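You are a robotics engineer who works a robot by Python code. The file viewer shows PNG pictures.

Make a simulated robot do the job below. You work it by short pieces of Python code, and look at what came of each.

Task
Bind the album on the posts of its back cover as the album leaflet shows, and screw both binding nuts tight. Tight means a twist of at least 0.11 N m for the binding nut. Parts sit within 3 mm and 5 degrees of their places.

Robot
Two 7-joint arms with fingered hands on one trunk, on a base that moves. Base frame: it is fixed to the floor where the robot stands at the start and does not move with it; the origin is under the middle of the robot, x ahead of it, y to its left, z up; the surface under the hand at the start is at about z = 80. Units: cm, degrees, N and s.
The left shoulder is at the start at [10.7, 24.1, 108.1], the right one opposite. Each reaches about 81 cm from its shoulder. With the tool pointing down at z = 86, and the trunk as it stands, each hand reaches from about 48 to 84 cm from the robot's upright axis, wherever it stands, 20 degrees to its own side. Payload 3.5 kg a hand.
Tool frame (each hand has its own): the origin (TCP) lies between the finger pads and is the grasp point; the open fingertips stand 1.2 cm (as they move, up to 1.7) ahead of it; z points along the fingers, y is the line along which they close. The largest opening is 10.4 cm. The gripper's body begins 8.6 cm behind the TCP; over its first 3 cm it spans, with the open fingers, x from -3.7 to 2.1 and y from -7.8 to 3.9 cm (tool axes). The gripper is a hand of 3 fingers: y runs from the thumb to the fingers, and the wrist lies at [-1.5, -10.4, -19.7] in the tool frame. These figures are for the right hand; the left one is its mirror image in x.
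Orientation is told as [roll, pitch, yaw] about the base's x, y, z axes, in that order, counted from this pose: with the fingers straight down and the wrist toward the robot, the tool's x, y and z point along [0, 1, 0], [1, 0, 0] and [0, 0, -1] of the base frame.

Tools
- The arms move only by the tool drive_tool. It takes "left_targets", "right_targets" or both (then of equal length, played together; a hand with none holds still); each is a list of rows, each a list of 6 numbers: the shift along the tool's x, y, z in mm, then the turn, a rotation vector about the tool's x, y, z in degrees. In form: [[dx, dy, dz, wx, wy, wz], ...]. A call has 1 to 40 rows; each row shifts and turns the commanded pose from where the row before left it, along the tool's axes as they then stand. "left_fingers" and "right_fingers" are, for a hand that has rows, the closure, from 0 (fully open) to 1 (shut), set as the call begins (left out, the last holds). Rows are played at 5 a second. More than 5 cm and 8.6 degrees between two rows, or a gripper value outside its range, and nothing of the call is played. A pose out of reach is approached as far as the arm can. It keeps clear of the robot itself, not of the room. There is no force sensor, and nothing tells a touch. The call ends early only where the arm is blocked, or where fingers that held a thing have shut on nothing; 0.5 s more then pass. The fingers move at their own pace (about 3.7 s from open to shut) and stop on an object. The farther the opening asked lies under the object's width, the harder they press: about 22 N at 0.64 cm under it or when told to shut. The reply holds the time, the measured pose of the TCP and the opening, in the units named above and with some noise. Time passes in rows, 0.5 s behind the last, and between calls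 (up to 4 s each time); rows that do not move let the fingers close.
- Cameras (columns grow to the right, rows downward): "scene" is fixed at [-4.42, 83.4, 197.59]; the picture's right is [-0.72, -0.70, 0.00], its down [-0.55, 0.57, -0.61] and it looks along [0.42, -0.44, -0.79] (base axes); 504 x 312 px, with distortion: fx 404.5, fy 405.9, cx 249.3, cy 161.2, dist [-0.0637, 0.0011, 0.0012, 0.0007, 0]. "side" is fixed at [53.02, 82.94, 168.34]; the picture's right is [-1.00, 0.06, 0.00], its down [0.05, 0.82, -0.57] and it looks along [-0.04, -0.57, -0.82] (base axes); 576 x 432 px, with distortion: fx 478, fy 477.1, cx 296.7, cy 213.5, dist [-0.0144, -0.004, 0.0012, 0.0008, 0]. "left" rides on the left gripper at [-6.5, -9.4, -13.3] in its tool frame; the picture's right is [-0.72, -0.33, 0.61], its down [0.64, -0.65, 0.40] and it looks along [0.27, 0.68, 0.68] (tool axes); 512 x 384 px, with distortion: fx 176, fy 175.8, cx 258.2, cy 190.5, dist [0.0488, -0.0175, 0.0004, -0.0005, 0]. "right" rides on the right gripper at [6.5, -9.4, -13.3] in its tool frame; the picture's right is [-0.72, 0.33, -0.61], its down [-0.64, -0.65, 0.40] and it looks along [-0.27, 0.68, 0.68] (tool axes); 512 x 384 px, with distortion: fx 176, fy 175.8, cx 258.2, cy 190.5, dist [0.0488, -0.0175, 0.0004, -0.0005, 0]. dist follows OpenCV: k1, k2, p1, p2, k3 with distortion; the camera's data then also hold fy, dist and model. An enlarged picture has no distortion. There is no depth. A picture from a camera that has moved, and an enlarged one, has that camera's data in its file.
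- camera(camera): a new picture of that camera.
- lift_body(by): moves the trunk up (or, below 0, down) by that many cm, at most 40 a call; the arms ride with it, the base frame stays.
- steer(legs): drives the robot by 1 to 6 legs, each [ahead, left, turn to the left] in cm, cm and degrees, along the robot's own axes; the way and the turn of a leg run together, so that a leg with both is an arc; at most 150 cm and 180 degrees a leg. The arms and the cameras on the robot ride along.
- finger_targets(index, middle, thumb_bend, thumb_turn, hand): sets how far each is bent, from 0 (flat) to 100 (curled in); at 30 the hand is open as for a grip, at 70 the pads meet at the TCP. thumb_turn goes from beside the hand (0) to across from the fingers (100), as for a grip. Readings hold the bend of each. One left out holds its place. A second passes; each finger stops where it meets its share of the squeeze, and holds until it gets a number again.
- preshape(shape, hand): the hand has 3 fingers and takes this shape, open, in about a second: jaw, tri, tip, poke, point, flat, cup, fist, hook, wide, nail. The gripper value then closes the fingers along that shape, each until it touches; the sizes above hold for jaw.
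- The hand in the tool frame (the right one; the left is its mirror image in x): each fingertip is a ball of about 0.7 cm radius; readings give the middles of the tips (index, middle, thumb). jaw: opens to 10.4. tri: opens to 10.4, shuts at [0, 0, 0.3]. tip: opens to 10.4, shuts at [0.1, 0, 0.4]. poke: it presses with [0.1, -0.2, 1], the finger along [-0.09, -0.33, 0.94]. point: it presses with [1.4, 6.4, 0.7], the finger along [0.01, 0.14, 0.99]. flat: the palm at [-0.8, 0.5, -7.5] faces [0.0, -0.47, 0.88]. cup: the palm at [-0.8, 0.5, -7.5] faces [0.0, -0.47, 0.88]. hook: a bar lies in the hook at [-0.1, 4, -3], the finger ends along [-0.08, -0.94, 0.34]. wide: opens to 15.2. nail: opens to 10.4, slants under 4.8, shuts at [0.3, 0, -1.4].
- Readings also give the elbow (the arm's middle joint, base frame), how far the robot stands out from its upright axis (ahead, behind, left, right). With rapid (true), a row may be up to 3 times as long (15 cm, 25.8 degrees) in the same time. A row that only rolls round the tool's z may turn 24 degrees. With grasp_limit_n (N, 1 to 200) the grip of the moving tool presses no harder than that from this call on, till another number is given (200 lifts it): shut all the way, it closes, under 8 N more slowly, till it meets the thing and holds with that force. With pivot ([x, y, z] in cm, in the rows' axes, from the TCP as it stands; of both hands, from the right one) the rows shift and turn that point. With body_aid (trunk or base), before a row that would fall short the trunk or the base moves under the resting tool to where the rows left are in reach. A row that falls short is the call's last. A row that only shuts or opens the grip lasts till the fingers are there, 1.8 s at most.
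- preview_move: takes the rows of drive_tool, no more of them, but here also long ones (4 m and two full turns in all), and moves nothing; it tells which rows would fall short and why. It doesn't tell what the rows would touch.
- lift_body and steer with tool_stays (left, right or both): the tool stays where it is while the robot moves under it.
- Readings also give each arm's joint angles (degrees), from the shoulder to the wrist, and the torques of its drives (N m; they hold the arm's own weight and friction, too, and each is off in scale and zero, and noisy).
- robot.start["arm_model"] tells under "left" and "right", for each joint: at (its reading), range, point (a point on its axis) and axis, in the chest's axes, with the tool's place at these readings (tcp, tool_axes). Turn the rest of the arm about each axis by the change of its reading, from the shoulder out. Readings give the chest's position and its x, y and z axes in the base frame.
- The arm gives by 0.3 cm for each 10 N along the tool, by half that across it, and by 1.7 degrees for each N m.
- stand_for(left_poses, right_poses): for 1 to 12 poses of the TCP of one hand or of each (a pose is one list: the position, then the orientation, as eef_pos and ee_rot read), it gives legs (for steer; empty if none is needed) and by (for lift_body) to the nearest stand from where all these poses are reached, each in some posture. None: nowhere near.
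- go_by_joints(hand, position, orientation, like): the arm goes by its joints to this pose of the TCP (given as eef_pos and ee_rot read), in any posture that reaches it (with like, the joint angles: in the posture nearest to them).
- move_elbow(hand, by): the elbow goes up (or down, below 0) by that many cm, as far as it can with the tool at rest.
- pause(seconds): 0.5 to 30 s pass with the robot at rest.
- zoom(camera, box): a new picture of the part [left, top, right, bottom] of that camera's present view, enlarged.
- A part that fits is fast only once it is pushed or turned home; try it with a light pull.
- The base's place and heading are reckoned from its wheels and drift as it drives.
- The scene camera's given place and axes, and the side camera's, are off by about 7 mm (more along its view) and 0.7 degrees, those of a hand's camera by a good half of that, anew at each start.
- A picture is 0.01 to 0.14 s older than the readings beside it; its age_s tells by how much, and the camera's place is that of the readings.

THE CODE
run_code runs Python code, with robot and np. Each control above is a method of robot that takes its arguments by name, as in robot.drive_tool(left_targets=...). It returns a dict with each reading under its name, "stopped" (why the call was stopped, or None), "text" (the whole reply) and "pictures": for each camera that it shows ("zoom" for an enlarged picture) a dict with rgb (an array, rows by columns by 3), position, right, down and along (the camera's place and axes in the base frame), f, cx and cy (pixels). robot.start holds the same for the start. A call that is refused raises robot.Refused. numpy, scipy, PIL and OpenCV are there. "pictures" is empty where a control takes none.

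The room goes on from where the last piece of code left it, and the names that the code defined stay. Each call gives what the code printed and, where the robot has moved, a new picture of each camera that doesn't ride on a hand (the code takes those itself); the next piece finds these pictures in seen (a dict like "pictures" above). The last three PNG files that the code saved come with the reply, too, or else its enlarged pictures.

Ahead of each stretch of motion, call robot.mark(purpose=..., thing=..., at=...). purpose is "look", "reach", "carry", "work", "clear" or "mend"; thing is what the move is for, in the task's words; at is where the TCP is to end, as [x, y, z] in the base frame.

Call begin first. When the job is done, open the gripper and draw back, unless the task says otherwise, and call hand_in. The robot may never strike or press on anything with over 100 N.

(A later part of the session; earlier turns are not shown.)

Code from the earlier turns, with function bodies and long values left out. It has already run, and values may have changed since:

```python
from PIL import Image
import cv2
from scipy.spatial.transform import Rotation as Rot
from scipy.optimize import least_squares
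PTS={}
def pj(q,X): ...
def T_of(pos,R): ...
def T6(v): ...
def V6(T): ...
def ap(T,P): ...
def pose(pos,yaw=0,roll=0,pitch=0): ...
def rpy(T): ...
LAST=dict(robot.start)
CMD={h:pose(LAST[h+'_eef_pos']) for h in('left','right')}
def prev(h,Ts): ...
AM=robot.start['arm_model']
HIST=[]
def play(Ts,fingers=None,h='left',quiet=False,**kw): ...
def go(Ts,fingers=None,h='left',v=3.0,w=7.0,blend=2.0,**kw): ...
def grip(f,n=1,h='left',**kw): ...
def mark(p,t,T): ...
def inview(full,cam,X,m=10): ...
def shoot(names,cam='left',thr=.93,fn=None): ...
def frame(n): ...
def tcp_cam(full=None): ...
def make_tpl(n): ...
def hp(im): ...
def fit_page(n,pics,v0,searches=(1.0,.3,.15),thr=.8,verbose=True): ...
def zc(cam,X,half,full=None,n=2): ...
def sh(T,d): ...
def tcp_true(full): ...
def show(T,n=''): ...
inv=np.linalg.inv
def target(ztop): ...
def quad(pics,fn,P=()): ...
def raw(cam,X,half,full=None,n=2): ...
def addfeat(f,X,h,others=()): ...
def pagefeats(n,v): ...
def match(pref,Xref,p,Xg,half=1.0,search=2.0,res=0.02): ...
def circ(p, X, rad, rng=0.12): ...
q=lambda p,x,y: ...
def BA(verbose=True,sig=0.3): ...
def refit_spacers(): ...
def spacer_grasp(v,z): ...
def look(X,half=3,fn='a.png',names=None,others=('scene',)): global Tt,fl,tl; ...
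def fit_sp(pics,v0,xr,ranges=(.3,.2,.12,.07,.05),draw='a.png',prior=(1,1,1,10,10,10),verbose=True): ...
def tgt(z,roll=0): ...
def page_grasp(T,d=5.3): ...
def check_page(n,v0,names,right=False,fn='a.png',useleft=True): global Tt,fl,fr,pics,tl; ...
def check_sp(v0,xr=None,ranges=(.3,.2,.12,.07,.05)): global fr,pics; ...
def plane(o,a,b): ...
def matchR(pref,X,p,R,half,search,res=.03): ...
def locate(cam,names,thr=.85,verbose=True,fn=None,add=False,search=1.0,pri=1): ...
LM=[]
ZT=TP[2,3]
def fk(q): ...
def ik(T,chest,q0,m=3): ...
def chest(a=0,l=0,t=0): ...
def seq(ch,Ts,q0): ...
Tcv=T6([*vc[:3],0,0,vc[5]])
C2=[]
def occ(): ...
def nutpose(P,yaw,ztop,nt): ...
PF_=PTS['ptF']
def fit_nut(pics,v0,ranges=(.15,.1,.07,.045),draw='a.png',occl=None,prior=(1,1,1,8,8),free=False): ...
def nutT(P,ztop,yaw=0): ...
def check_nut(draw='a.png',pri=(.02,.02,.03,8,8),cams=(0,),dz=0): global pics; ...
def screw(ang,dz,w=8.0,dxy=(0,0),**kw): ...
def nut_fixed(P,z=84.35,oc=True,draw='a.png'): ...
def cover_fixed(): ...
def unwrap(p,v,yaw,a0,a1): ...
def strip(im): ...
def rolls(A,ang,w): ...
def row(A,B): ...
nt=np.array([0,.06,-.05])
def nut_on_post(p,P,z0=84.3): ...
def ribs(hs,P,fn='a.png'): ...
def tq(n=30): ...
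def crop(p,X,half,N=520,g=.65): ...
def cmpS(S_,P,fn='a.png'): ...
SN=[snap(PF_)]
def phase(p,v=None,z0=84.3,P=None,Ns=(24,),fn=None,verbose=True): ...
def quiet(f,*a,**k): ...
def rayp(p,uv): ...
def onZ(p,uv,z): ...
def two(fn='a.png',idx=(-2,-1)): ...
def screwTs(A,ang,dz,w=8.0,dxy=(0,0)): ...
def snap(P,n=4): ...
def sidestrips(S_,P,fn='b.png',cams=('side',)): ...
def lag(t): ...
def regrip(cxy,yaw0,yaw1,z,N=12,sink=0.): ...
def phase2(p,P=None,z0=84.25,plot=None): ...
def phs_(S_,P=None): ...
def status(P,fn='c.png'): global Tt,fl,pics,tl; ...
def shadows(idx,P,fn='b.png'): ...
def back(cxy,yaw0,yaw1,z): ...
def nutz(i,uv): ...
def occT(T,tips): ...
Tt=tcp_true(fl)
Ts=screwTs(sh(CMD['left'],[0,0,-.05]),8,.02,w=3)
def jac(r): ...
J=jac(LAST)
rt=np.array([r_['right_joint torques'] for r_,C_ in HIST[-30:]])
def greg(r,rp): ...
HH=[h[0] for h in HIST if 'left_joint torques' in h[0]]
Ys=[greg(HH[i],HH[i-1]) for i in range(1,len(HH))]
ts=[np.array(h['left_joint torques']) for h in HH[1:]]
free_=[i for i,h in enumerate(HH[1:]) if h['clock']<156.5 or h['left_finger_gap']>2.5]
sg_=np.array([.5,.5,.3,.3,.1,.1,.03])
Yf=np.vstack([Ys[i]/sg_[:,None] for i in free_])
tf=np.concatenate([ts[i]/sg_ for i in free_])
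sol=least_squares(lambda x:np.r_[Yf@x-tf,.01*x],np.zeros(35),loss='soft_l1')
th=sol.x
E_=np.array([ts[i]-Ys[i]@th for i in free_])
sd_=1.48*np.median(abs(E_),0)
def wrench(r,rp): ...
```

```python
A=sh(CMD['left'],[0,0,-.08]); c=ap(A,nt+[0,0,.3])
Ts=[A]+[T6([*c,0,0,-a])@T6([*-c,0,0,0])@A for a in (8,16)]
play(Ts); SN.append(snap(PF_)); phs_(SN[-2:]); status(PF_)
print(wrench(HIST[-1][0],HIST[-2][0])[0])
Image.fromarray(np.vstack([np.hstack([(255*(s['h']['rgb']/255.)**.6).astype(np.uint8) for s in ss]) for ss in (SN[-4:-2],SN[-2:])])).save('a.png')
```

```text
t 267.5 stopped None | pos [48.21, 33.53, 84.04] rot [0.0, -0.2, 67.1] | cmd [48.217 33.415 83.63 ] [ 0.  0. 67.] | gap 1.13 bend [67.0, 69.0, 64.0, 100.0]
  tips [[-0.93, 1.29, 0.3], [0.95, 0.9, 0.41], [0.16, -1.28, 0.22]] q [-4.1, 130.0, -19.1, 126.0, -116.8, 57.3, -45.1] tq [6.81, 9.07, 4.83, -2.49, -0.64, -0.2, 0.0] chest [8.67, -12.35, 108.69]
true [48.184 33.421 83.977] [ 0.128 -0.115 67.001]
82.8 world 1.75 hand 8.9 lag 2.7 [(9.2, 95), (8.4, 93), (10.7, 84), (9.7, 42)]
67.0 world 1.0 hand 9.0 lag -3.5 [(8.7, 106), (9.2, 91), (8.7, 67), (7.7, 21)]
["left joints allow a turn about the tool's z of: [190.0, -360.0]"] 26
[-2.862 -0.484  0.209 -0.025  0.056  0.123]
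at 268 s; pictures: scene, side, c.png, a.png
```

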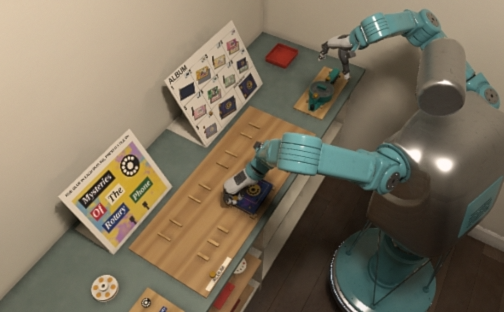

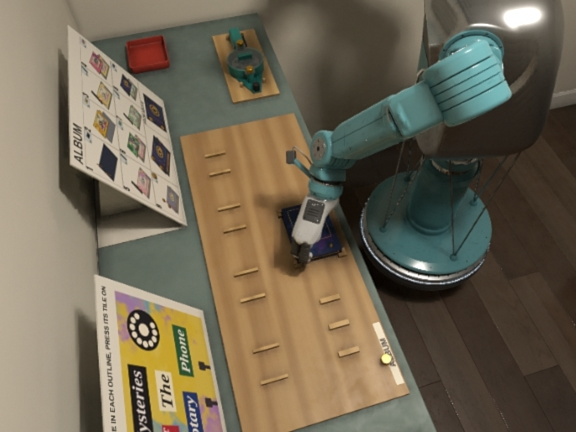

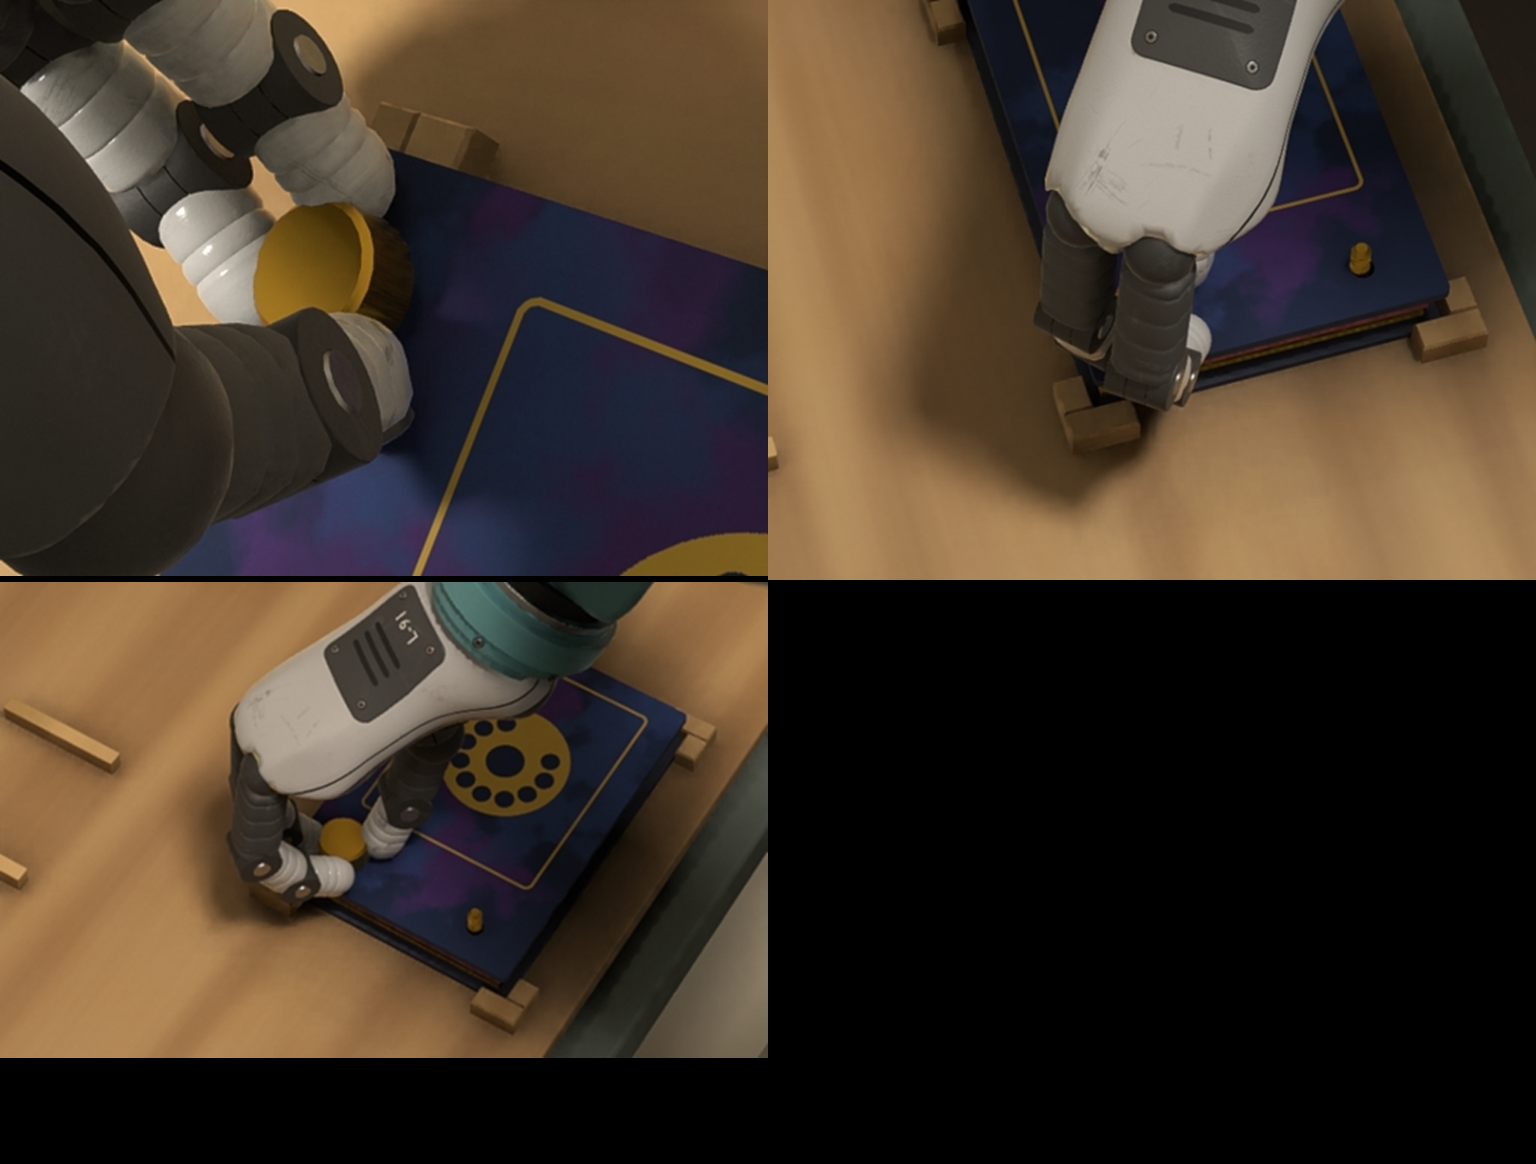

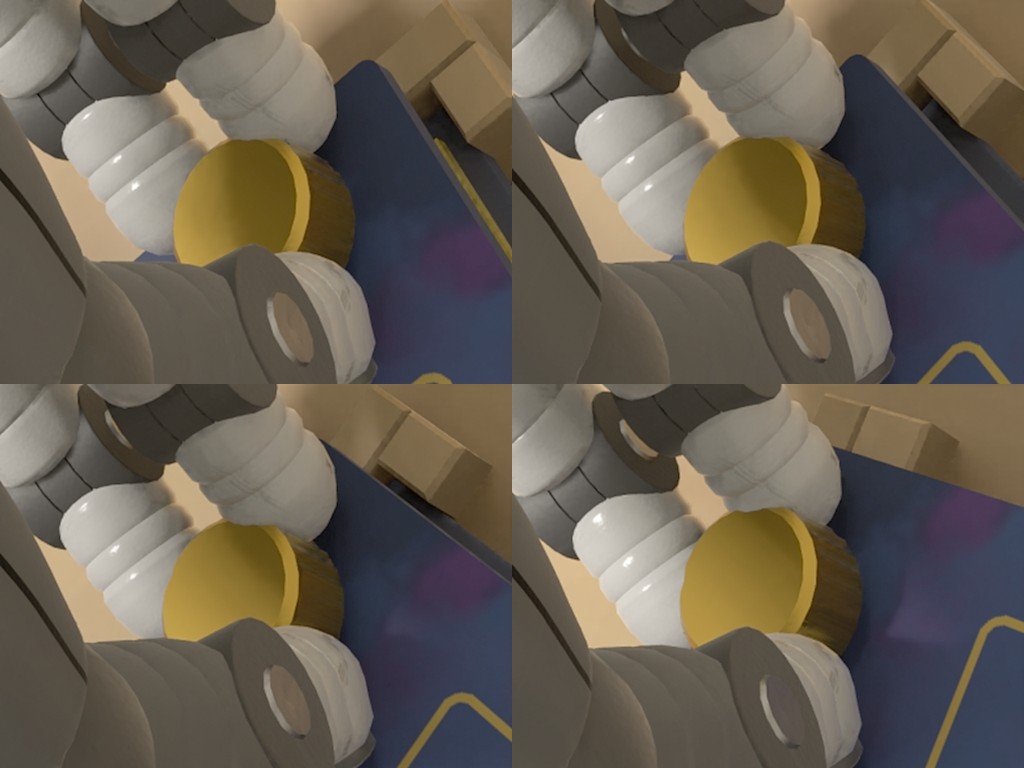

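```python
A0=CMD['left'].copy(); c=ap(A0,nt+[0,0,.3]); A=sh(A0,-.2*A0[:3,0])
Ts=[A,T6([*c,0,0,-7.5])@T6([*-c,0,0,0])@A]
play(Ts); SN.append(snap(PF_)); phs_(SN[-2:]); status(PF_)
print(wrench(HIST[-1][0],HIST[-2][0])[0])
def four(): Image.fromarray(np.vstack([np.hstack([(255*(s['h']['rgb']/255.)**.6).astype(np.uint8) for s in ss]) for ss in (SN[-4:-2],SN[-2:])])).save('a.png')
four()
```

```text
t 268.5 stopped None | pos [48.3, 33.49, 83.97] rot [0.2, -0.1, 59.8] | cmd [48.382 33.317 83.63 ] [ 0.   0.  59.5] | gap 1.0 bend [66.0, 70.0, 64.0, 100.0]
  tips [[-0.85, 1.22, 0.35], [0.88, 0.76, 0.27], [0.05, -1.22, 0.2]] q [-1.1, 129.8, -22.8, 127.3, -121.7, 53.5, -49.1] tq [7.4, 8.36, 5.47, -2.35, -0.87, -1.06, 0.06] chest [8.7, -12.43, 108.77]
true [48.212 33.409 84.025] [ 0.248 -0.124 59.776]
67.0 world 1.0 hand 9.0 lag -3.5 [(8.7, 106), (9.2, 91), (8.7, 67), (7.7, 21)]
59.8 world 0.5 hand 0.7 lag -0.8 [(0.5, 106), (0.7, 97), (6.2, 67), (14.0, 22)]
["left joints allow a turn about the tool's z of: [180.0, -360.0]"] 27
[-6.293  0.155  2.927  0.03  -0.005  0.227]
at 268 s; pictures: scene, side, c.png, a.png
```

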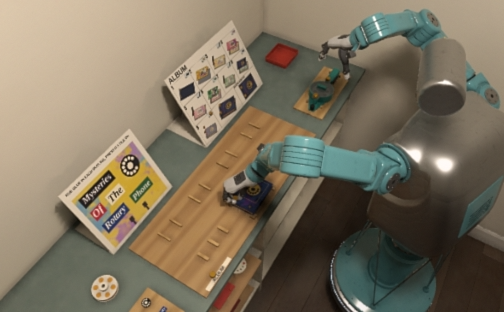

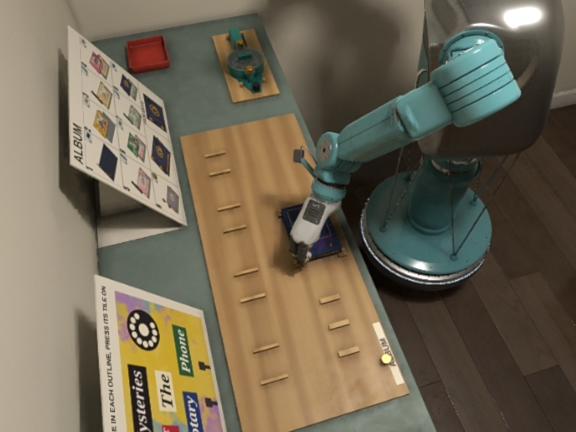

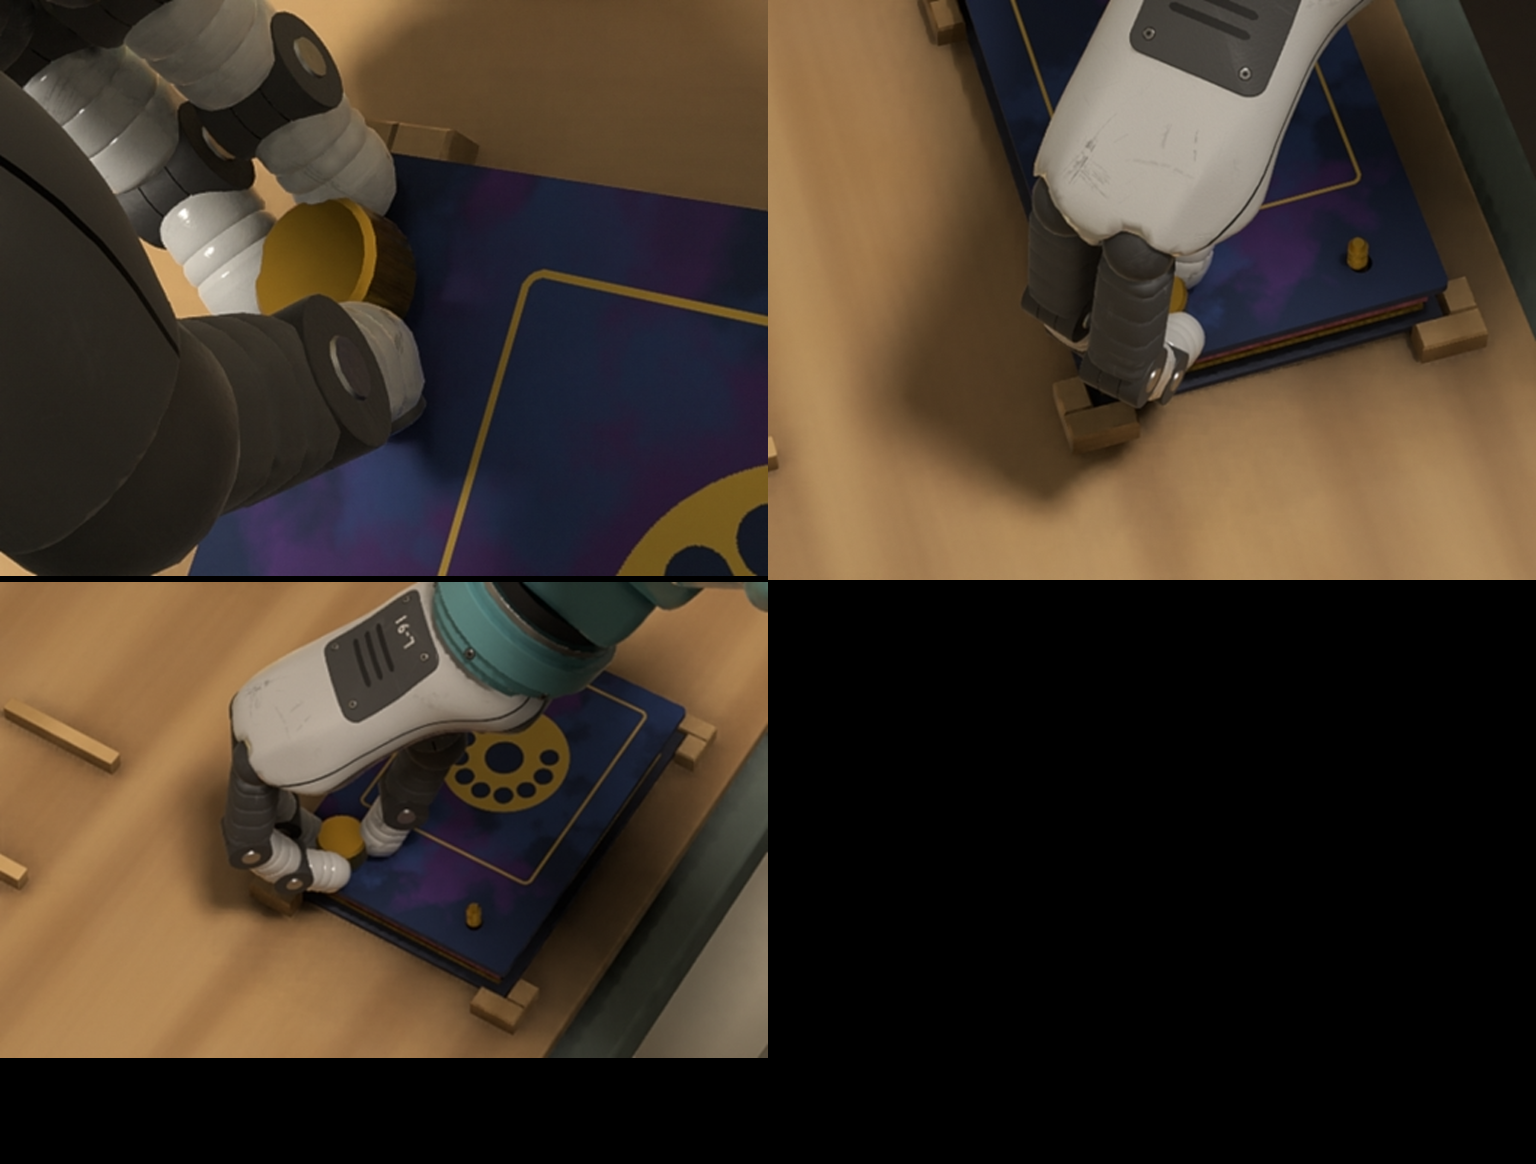

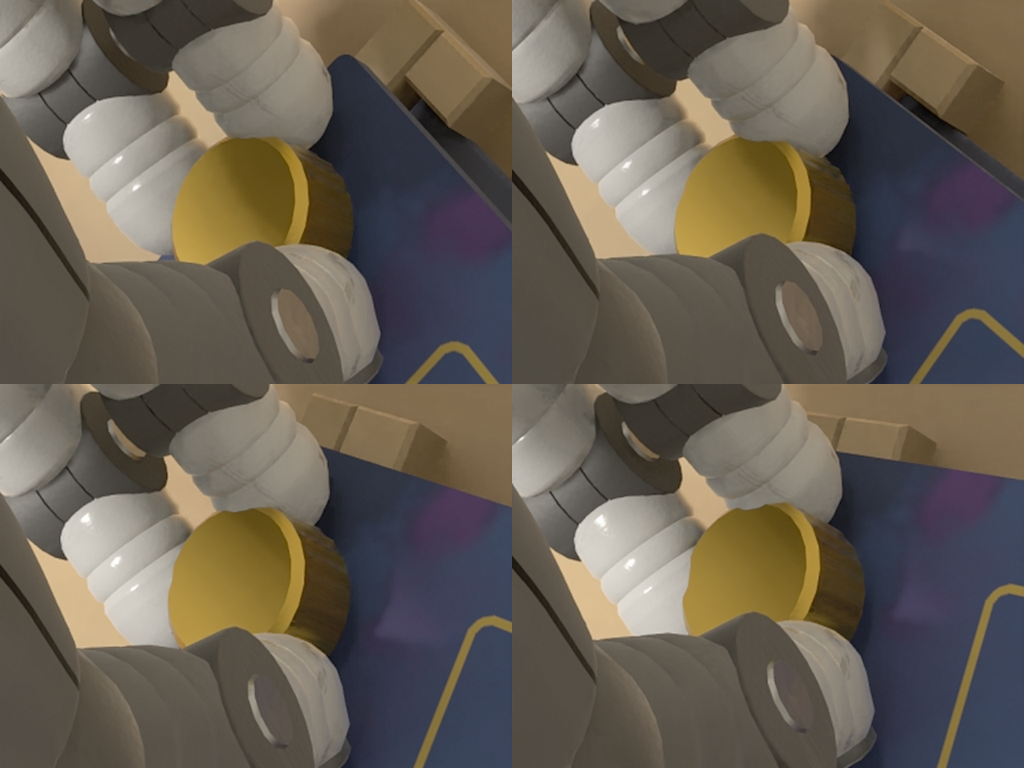

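```python
A=sh(CMD['left'],.15*CMD['left'][:3,0]+[0,0,.12]); mark('clear','binding nut',A)
play([A]*4,0.69)
d=np.array(HIST[-2][0]['left_joint torques'])-np.array(HIST[-1][0]['left_joint torques']); J=jac(LAST)/sd_[:,None]; Pi=np.diag(1/np.array([30,30,30,.08,.08,1])**2); print('wrench by difference',np.linalg.solve(J.T@J+Pi,J.T@(d/sd_)))
s0=snap(PF_); phs_([s0]); cover_fixed()
N2=PTS['nut2']; G2=pose([N2[0],N2[1],82.05],125); G2=sh(G2,-.1*G2[:3,1]); H2=sh(G2,[0,0,1.6])
W=[sh(CMD['left'],[0,0,3]),sh(H2,[0,0,2]),H2]
print(prev('left',W))
```

```text
t 269.7 stopped None | pos [48.35, 33.47, 84.13] rot [0.0, -0.1, 59.6] | cmd [48.253 33.393 83.75 ] [ 0.   0.  59.5] | gap 3.22 bend [57.0, 56.0, 58.0, 100.0]
  tips [[-0.92, 2.41, 0.42], [0.91, 2.46, 0.42], [0.05, -2.49, 0.25]] q [-0.9, 129.8, -22.9, 127.2, -121.9, 53.2, -49.2] tq [6.52, 9.12, 3.06, -2.35, -0.23, 0.21, -0.02] chest [8.65, -12.44, 108.74]
wrench by difference [-6.373 -0.01   2.076 -0.018 -0.004  0.182]
true [48.373 33.378 84.063] [ 0.04  -0.095 59.506]
59.5 world 0.75 hand 1.2 lag -1.3 [(1.2, 114), (1.2, 95), (0.7, 94), (2.0, 25)]
cover pose [45.505 32.781 82.79  -0.496  0.123 12.865] n [6, 15] med res 0.12
every row is in reach
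left fingertips at the last pose, as now bent (base frame): [[34.8, 58.5, 83.5], [33.2, 57.6, 83.5], [36.8, 54.0, 83.6]]
at 270 s; pictures: scene, side, 2887_zoom.png, 2888_zoom.png, 2889_zoom.png
```

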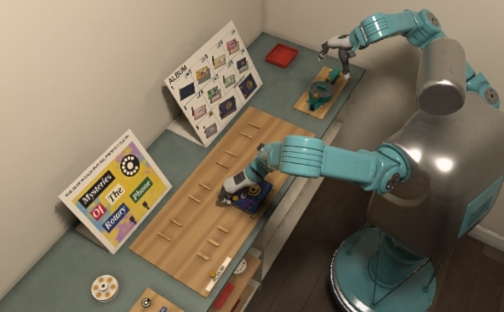

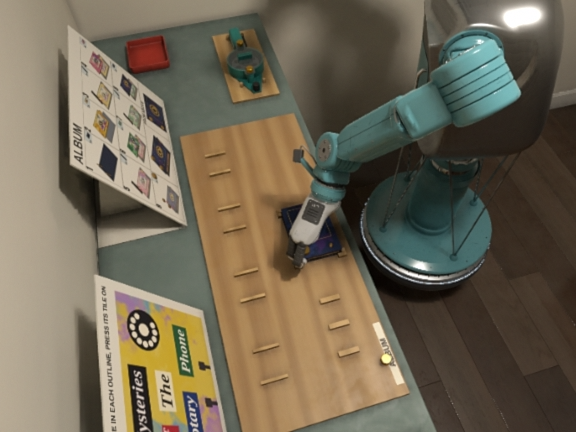

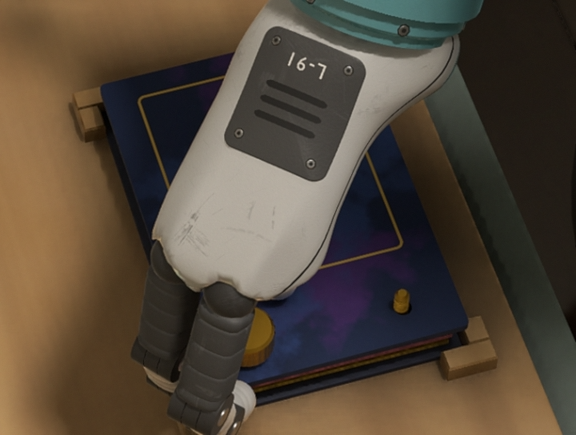

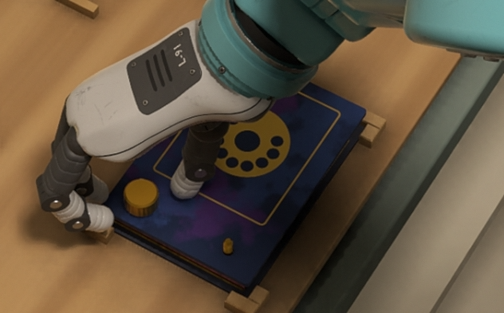

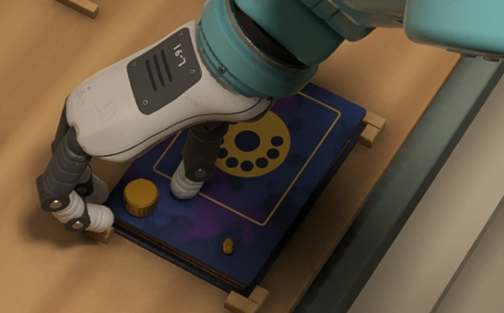

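```python
H2=sh(G2,[-.05,0,1.3]); W=[sh(CMD['left'],[0,0,3]),sh(H2,[0,0,2]),H2]
mark('reach','binding nut',G2); go(W,blend=1.5)
pics=look(N2-[0,0,.3],3,others=('side','scene'),fn='c.png')
v=fit_nut(pics,[*N2,0,0],occl=occ(),ranges=(.25,.15,.1,.07,.045),prior=(.3,.3,.1,.2,.2)); print('in tool',ap(inv(Tt),v[:3]))
v=fit_nut(pics[:1],[*N2,0,0],occl=occ(),ranges=(.25,.15,.1,.07,.045),prior=(.3,.3,.003,.2,.2),draw=None); print('in tool',ap(inv(Tt),v[:3]))
```

```text
t 273.1 stopped None | pos [35.35, 55.97, 83.5] rot [0.3, 0.2, 125.1] | cmd [35.204 55.999 83.35 ] [  0.   0. 125.] | gap 3.09 bend [57.0, 58.0, 59.0, 100.0]
  tips [[-0.92, 2.41, 0.42], [0.8, 2.25, 0.46], [0.03, -2.4, 0.36]] q [11.3, 121.6, -51.5, 92.9, -87.0, 61.2, -50.6] tq [3.9, 14.31, 2.67, -3.39, -0.44, 0.2, 0.1] chest [8.67, -12.4, 108.61]
left142 shift [0. 0. 0. 0. 0. 0.] []
true [35.322 55.943 83.543] [  0.199   0.12  125.044]
nut top [35.231 56.053 82.013 -0.056 -0.383] bottom [35.239 56.051 80.733] n [137, 89, 27] res [0.32, 0.44, 0.52] sd [0.002 0.001 0.003 0.12  0.096]
in tool [0.007 0.145 1.529]
nut top [35.266 56.039 82.063 -0.174 -0.725] bottom [35.283 56.035 80.783] n [136] res [0.28] sd [0.002 0.002 0.003 0.137 0.102]
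in tool [-0.014  0.114  1.48 ]
at 273 s; pictures: scene, side, c.png, a.png
```

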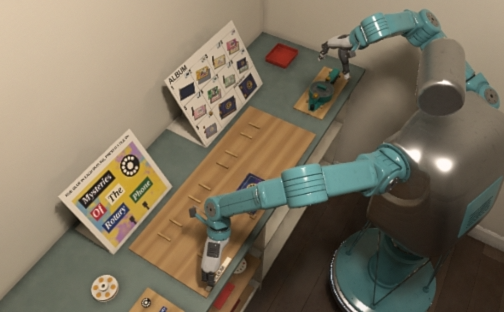

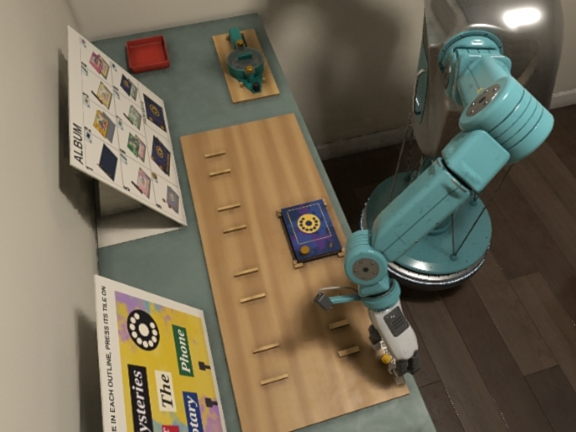

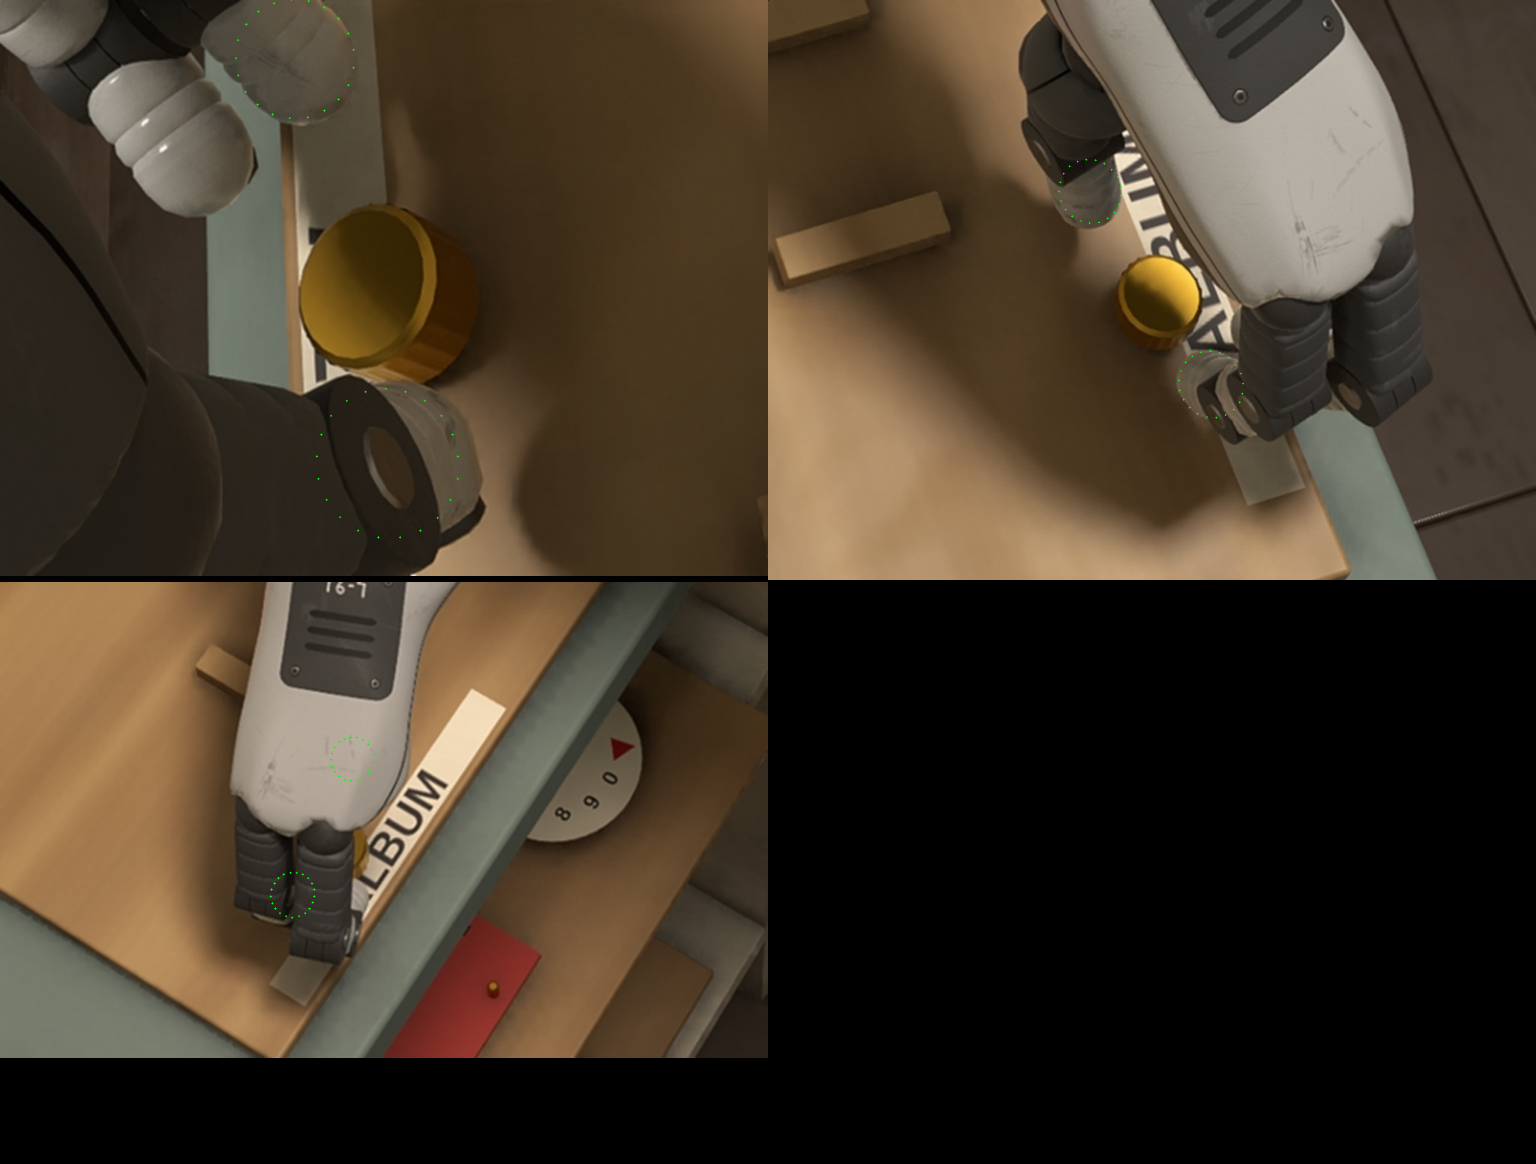

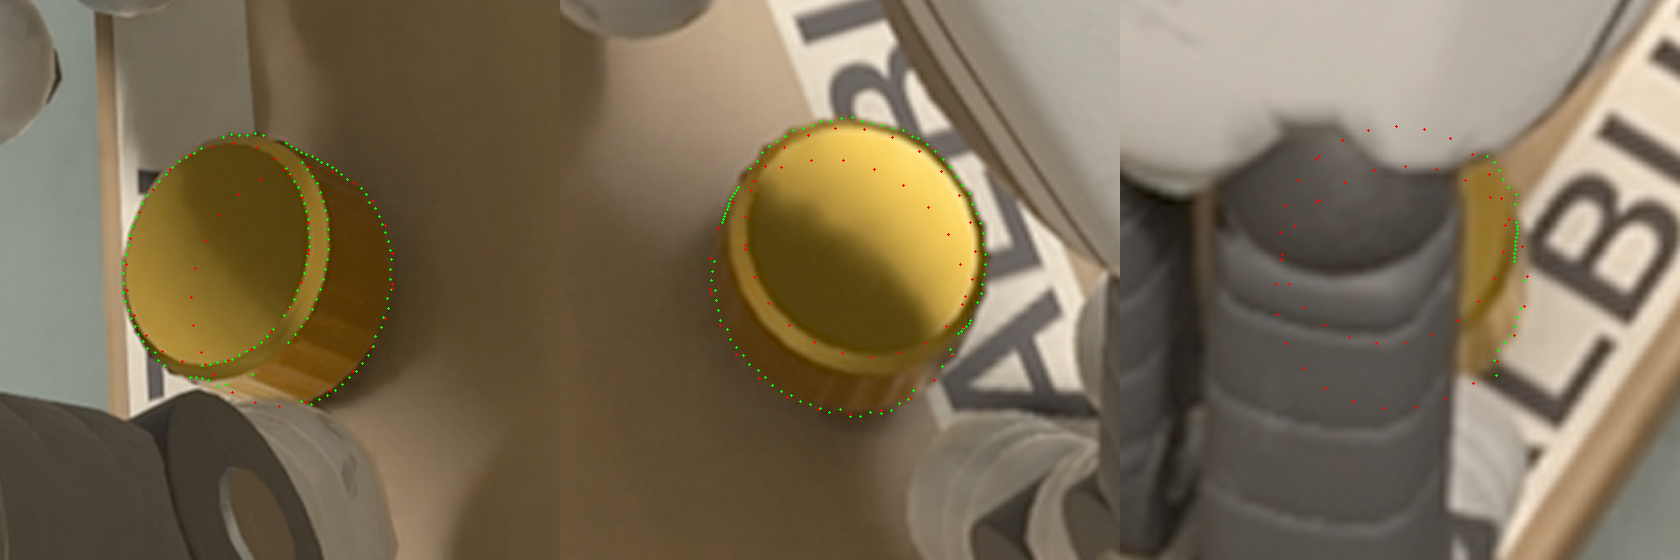

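```python
G=sh(CMD['left'],[0,0,-1.53]+.02*CMD['left'][:3,1]); go(G,v=1.0)
grip(1,6,grasp_limit_n=10)
cover_fixed()
PN0=PTS['ptN']; pp=[zc(c,PN0,2.6,n=4) for c in('side','scene')]; FREE=pp
out=[]
for p in pp:
    im=crop(p,PN0-[0,0,.3],.9,540,.6); c_=pj(p,PN0-[0,0,.3]); sc=270/(.9*p['f']/np.linalg.norm(PN0-p['position']))
    for a in np.arange(0,6.28,.3):
        for r_,z in((.157,0),(.25,-.2),(.25,-.9)): cv2.circle(im,tuple(((pj(p,PN0+[r_*np.cos(a),r_*np.sin(a),z])-c_)*sc+270).round().astype(int).tolist()),1,(0,255,0),-1)
    out.append(im)
Image.fromarray(np.hstack(out)).save('b.png')
v1=nut_fixed(np.array([48.3,33.38,83.755]),84.1,oc=False)
```

```text
t 274.1 stopped None | pos [35.33, 56.03, 82.03] rot [0.3, 0.1, 125.1] | cmd [35.193 56.015 81.82 ] [  0.   0. 125.] | gap 3.09 bend [57.0, 58.0, 59.0, 100.0]
  tips [[-0.92, 2.41, 0.42], [0.8, 2.25, 0.46], [0.03, -2.4, 0.36]] q [10.1, 119.7, -51.1, 92.4, -88.5, 60.5, -49.1] tq [4.04, 14.2, 2.74, -3.31, -0.29, 0.16, 0.02] chest [8.67, -12.4, 108.61]
t 276.5 stopped None | pos [35.33, 56.03, 82.01] rot [0.3, 0.1, 125.1] | cmd [35.193 56.015 81.82 ] [  0.   0. 125.] | gap 1.15 bend [66.0, 66.0, 66.0, 100.0]
  tips [[-0.83, 1.23, 0.35], [0.92, 1.29, 0.41], [-0.12, -1.19, 0.31]] q [10.1, 119.7, -51.1, 92.4, -88.6, 60.5, -49.1] tq [3.6, 14.21, 2.74, -3.5, -0.36, 0.32, 0.05] chest [8.67, -12.4, 108.61]
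cover pose [45.513 32.78  82.823 -0.295  0.045 12.81 ] n [29, 10] med res 0.09
nut top [48.339 33.313 83.986 -0.312  0.091] bottom [48.337 33.306 82.706] n [78, 0] res [0.24] sd [0.008 0.067 0.115 0.51  0.303]
at 277 s; pictures: scene, side, b.png, a.png
```

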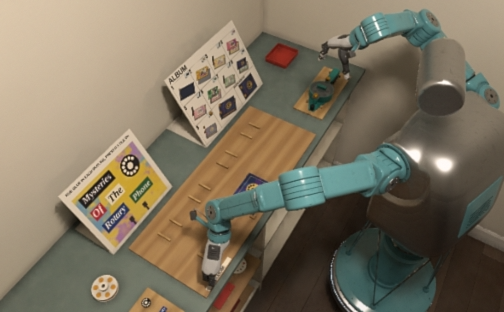

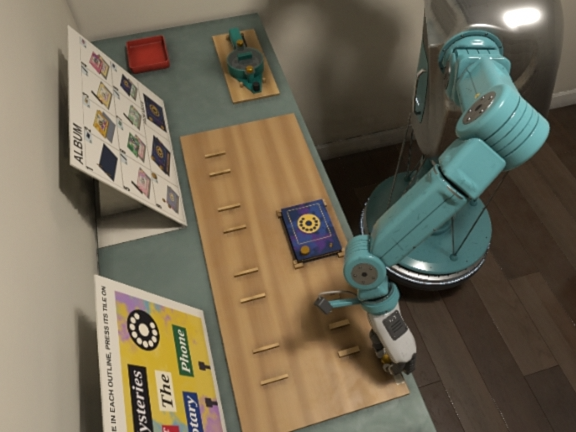

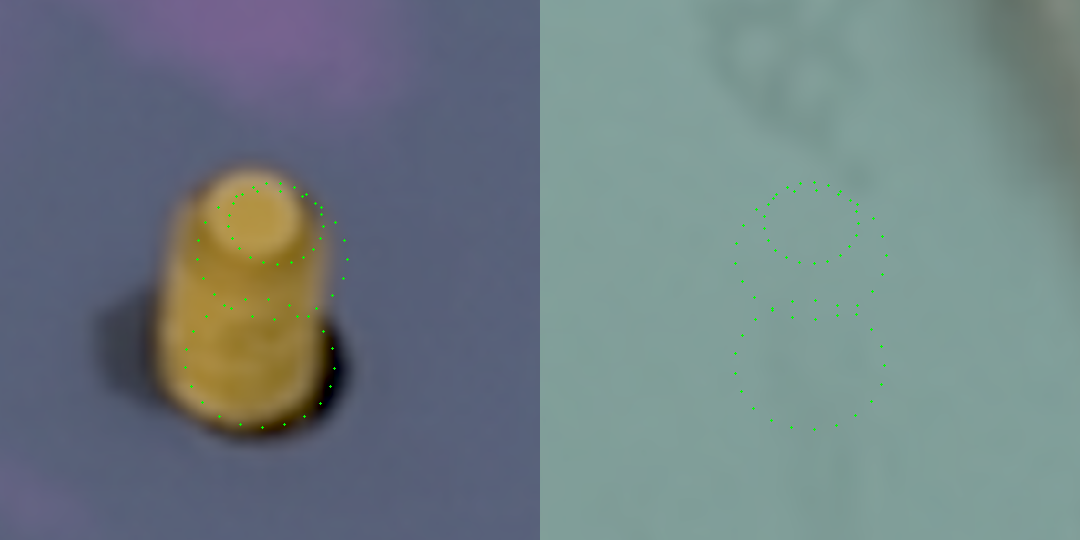

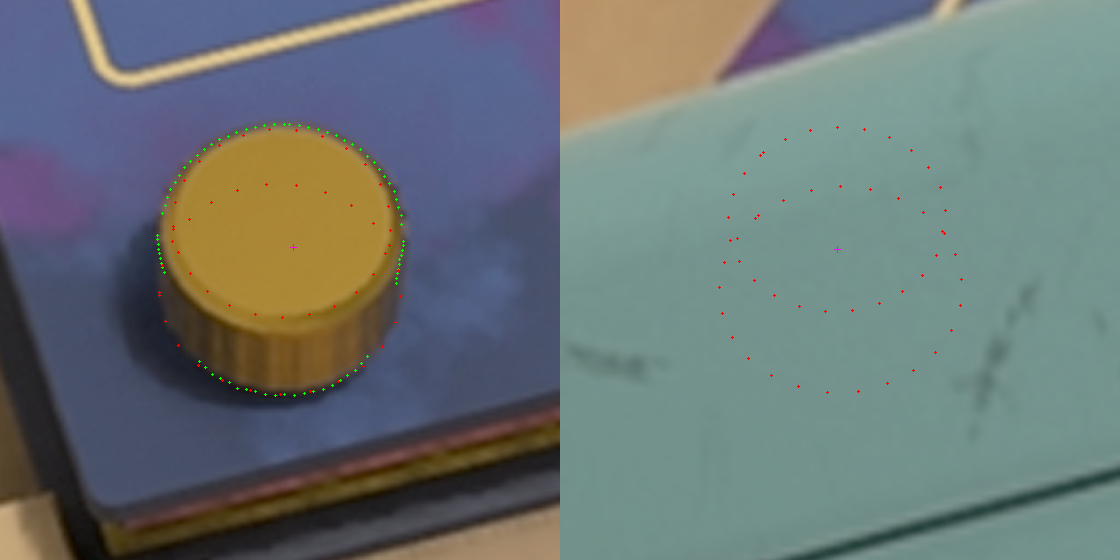

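```python
PN_=np.array([42.86,32.135,83.755]); nt=np.array([0,.15,-.03])
HN=sh(nutpose(PN_,190,ZT+1.28+.5,nt),[-.08,.12,-.25]); show(HN)
W=[sh(CMD['left'],[0,0,4.5]),sh(HN,[0,0,1.3]),HN]
print(prev('left',W+[nutpose(PN_,190-a,84.2,nt) for a in range(0,300,20)]))
mark('carry','binding nut',sh(HN,[0,0,-1])); go(W,v=2.6,blend=1.2)
LF=LM; pics=look(ap(CMD['left'],[0,0,.7]),2.6,others=('side','scene'),fn='c.png')
v=fit_nut(pics,[*ap(Tt,nt),0,0],occl=occ(),ranges=(.25,.15,.1,.07,.045),prior=(.3,.3,.3,8,8)); print('in tool',ap(inv(Tt),v[:3]),'axis',np.degrees(Tt[:3,:3].T@T6([*v,0])[:3,2])[:2])
```

```text
[42.928 32.281 85.255] [   0.    0. -170.]
every row is in reach
left fingertips at the last pose, as now bent (base frame): [[42.2, 31.1, 84.1], [43.9, 31.0, 84.1], [42.9, 33.5, 84.2]]
t 279.8 stopped None | pos [43.03, 32.19, 85.44] rot [0.1, 0.3, -170.2] | cmd [42.928 32.281 85.255] [   0.    0. -170.] | gap 1.18 bend [66.0, 66.0, 66.0, 100.0]
  tips [[-0.83, 1.23, 0.35], [0.92, 1.29, 0.41], [0.03, -1.17, 0.17]] q [-18.8, 126.8, -6.7, 92.0, -41.7, 86.2, 12.6] tq [8.51, 8.14, 3.35, -2.59, 0.07, 0.49, -0.03] chest [8.67, -12.4, 108.58]
left143 shift [0. 0. 0. 0. 0. 0.] []
true [42.996 32.145 85.424] [  -0.012    0.151 -170.405]
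nut top [42.749 31.996 85.457  0.331 -2.234] bottom [42.799 32.004 84.178] n [73, 36, 42] res [0.33, 1.47, 0.26] sd [0.004 0.004 0.005 0.141 0.204]
in tool [ 0.106  0.268 -0.034] axis [-0.057  2.106]
at 280 s; pictures: scene, side, c.png, a.png
```

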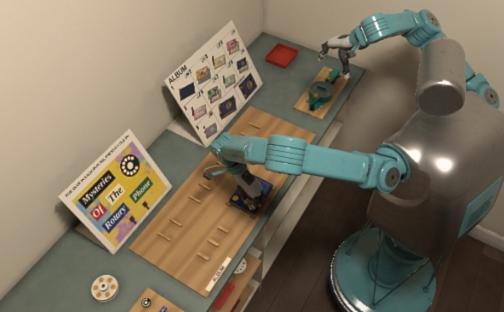

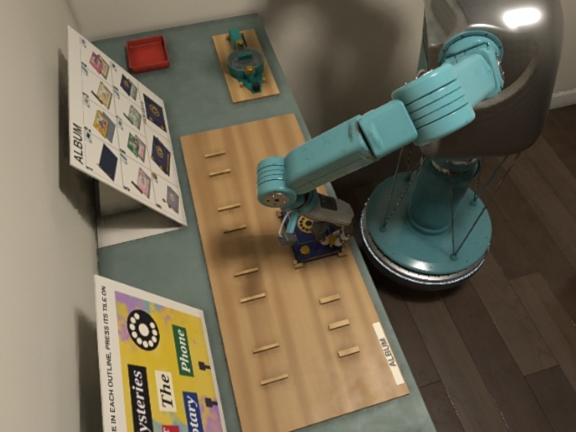

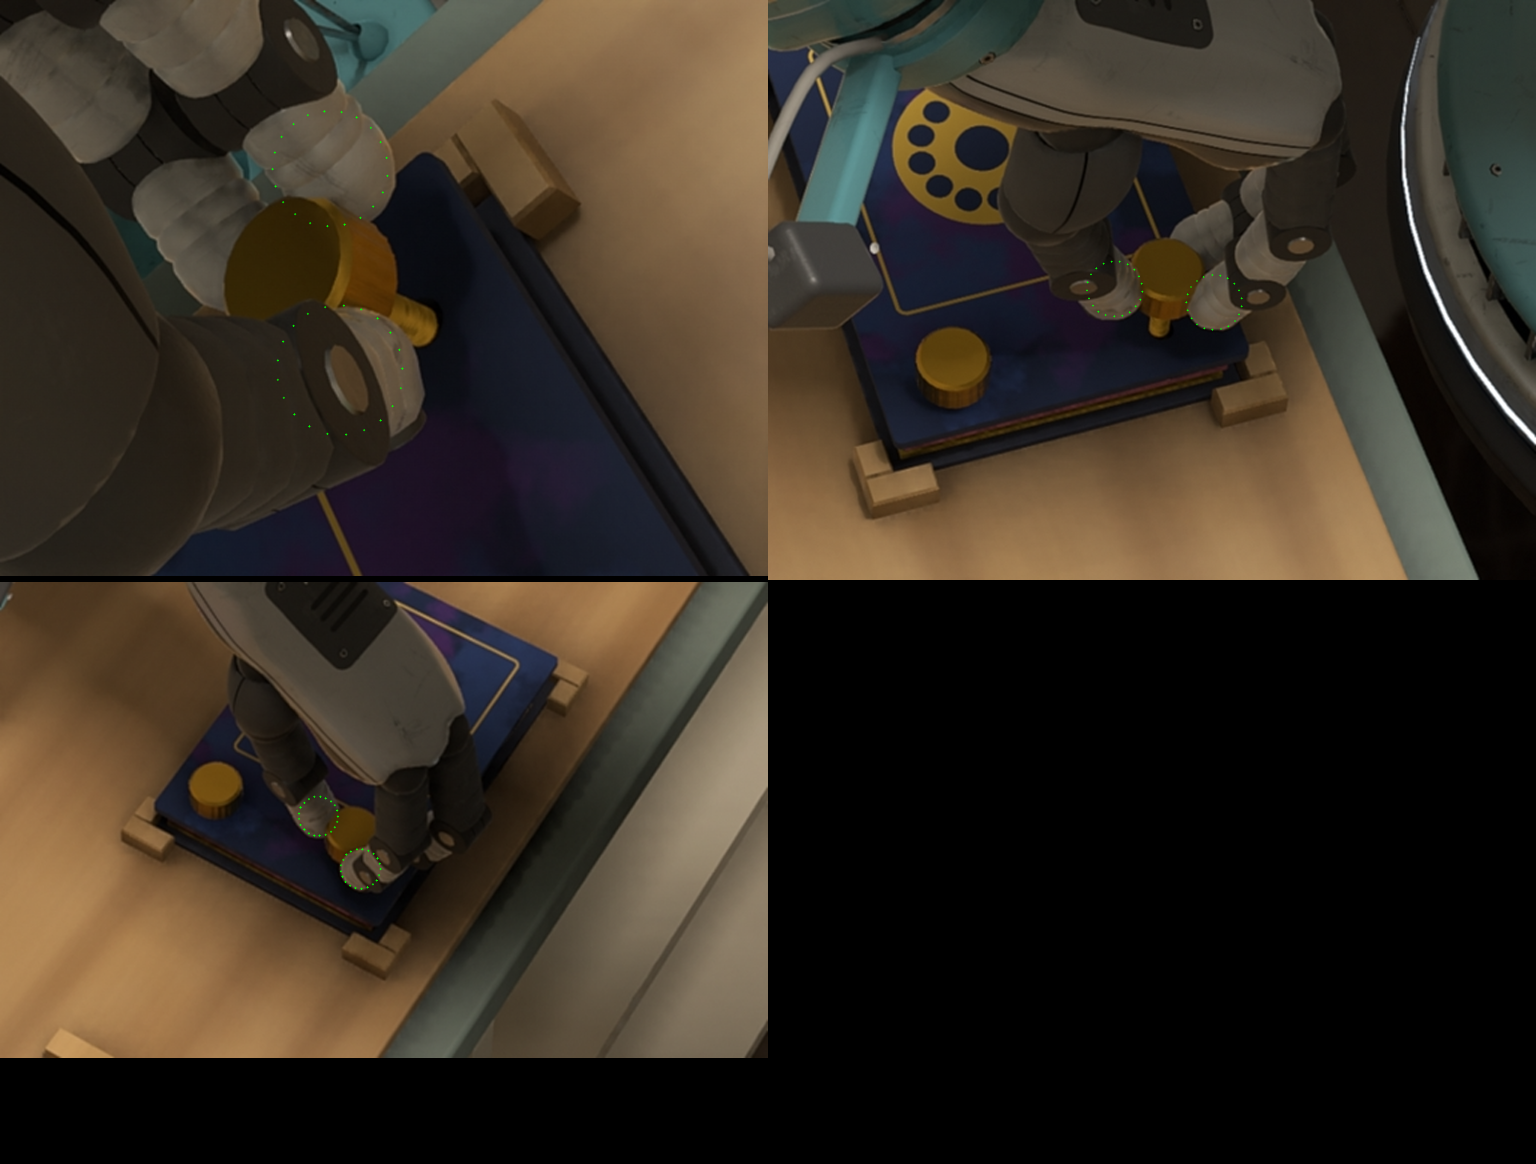

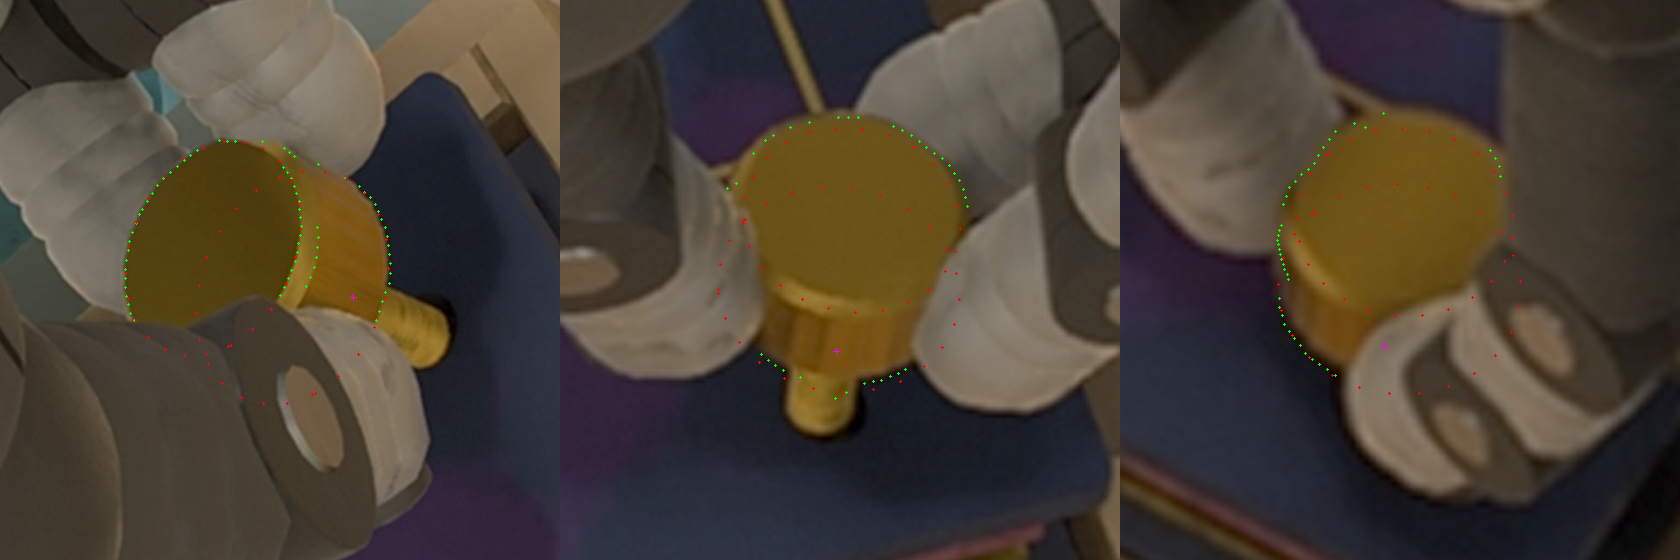

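```python
print(V6(Tcv)); r_=cover_fixed(); print(r_)
Tnow=T6([45.51,32.785,82.81,-.4,.08,12.8]); Dcv=Tnow@inv(Tcv)
for k in C2: PTS[k]=ap(Dcv,PTS[k])
LF=C2; pics=look(ap(CMD['left'],[0,0,.7]),2.6,others=('side','scene'),fn='c.png')
v=fit_nut(pics,[42.8,32.0,85.6,0,-2],occl=occ(),ranges=(.15,.1,.07,.045),prior=(.3,.3,.3,8,8)); print('in tool',ap(inv(Tt),v[:3]),'axis',np.degrees(Tt[:3,:3].T@T6([*v,0])[:3,2])[:2])
```

```text
[45.55  32.786 82.85   0.     0.    13.021]
cover pose [45.514 32.755 82.816 -0.139  0.315 12.821] n [5, 2] med res 0.04
[45.514 32.755 82.816 -0.139  0.315 12.821]
left144 shift [-0.061 -0.044  0.071 -0.021 -0.01  -0.02 ] [('c2_0', 0.1), ('c2_1', 0.0), ('c2_3', 0.0)]
true [42.934 32.099 85.496] [   0.01     0.158 -170.425]
nut top [42.759 32.008 85.63   0.594 -2.96 ] bottom [42.825 32.021 84.352] n [79, 51, 52] res [0.3, 0.63, 0.79] sd [0.004 0.004 0.007 0.135 0.189]
in tool [ 0.061  0.188 -0.134] axis [0.105 2.858]
at 280 s; pictures: c.png, a.png
```

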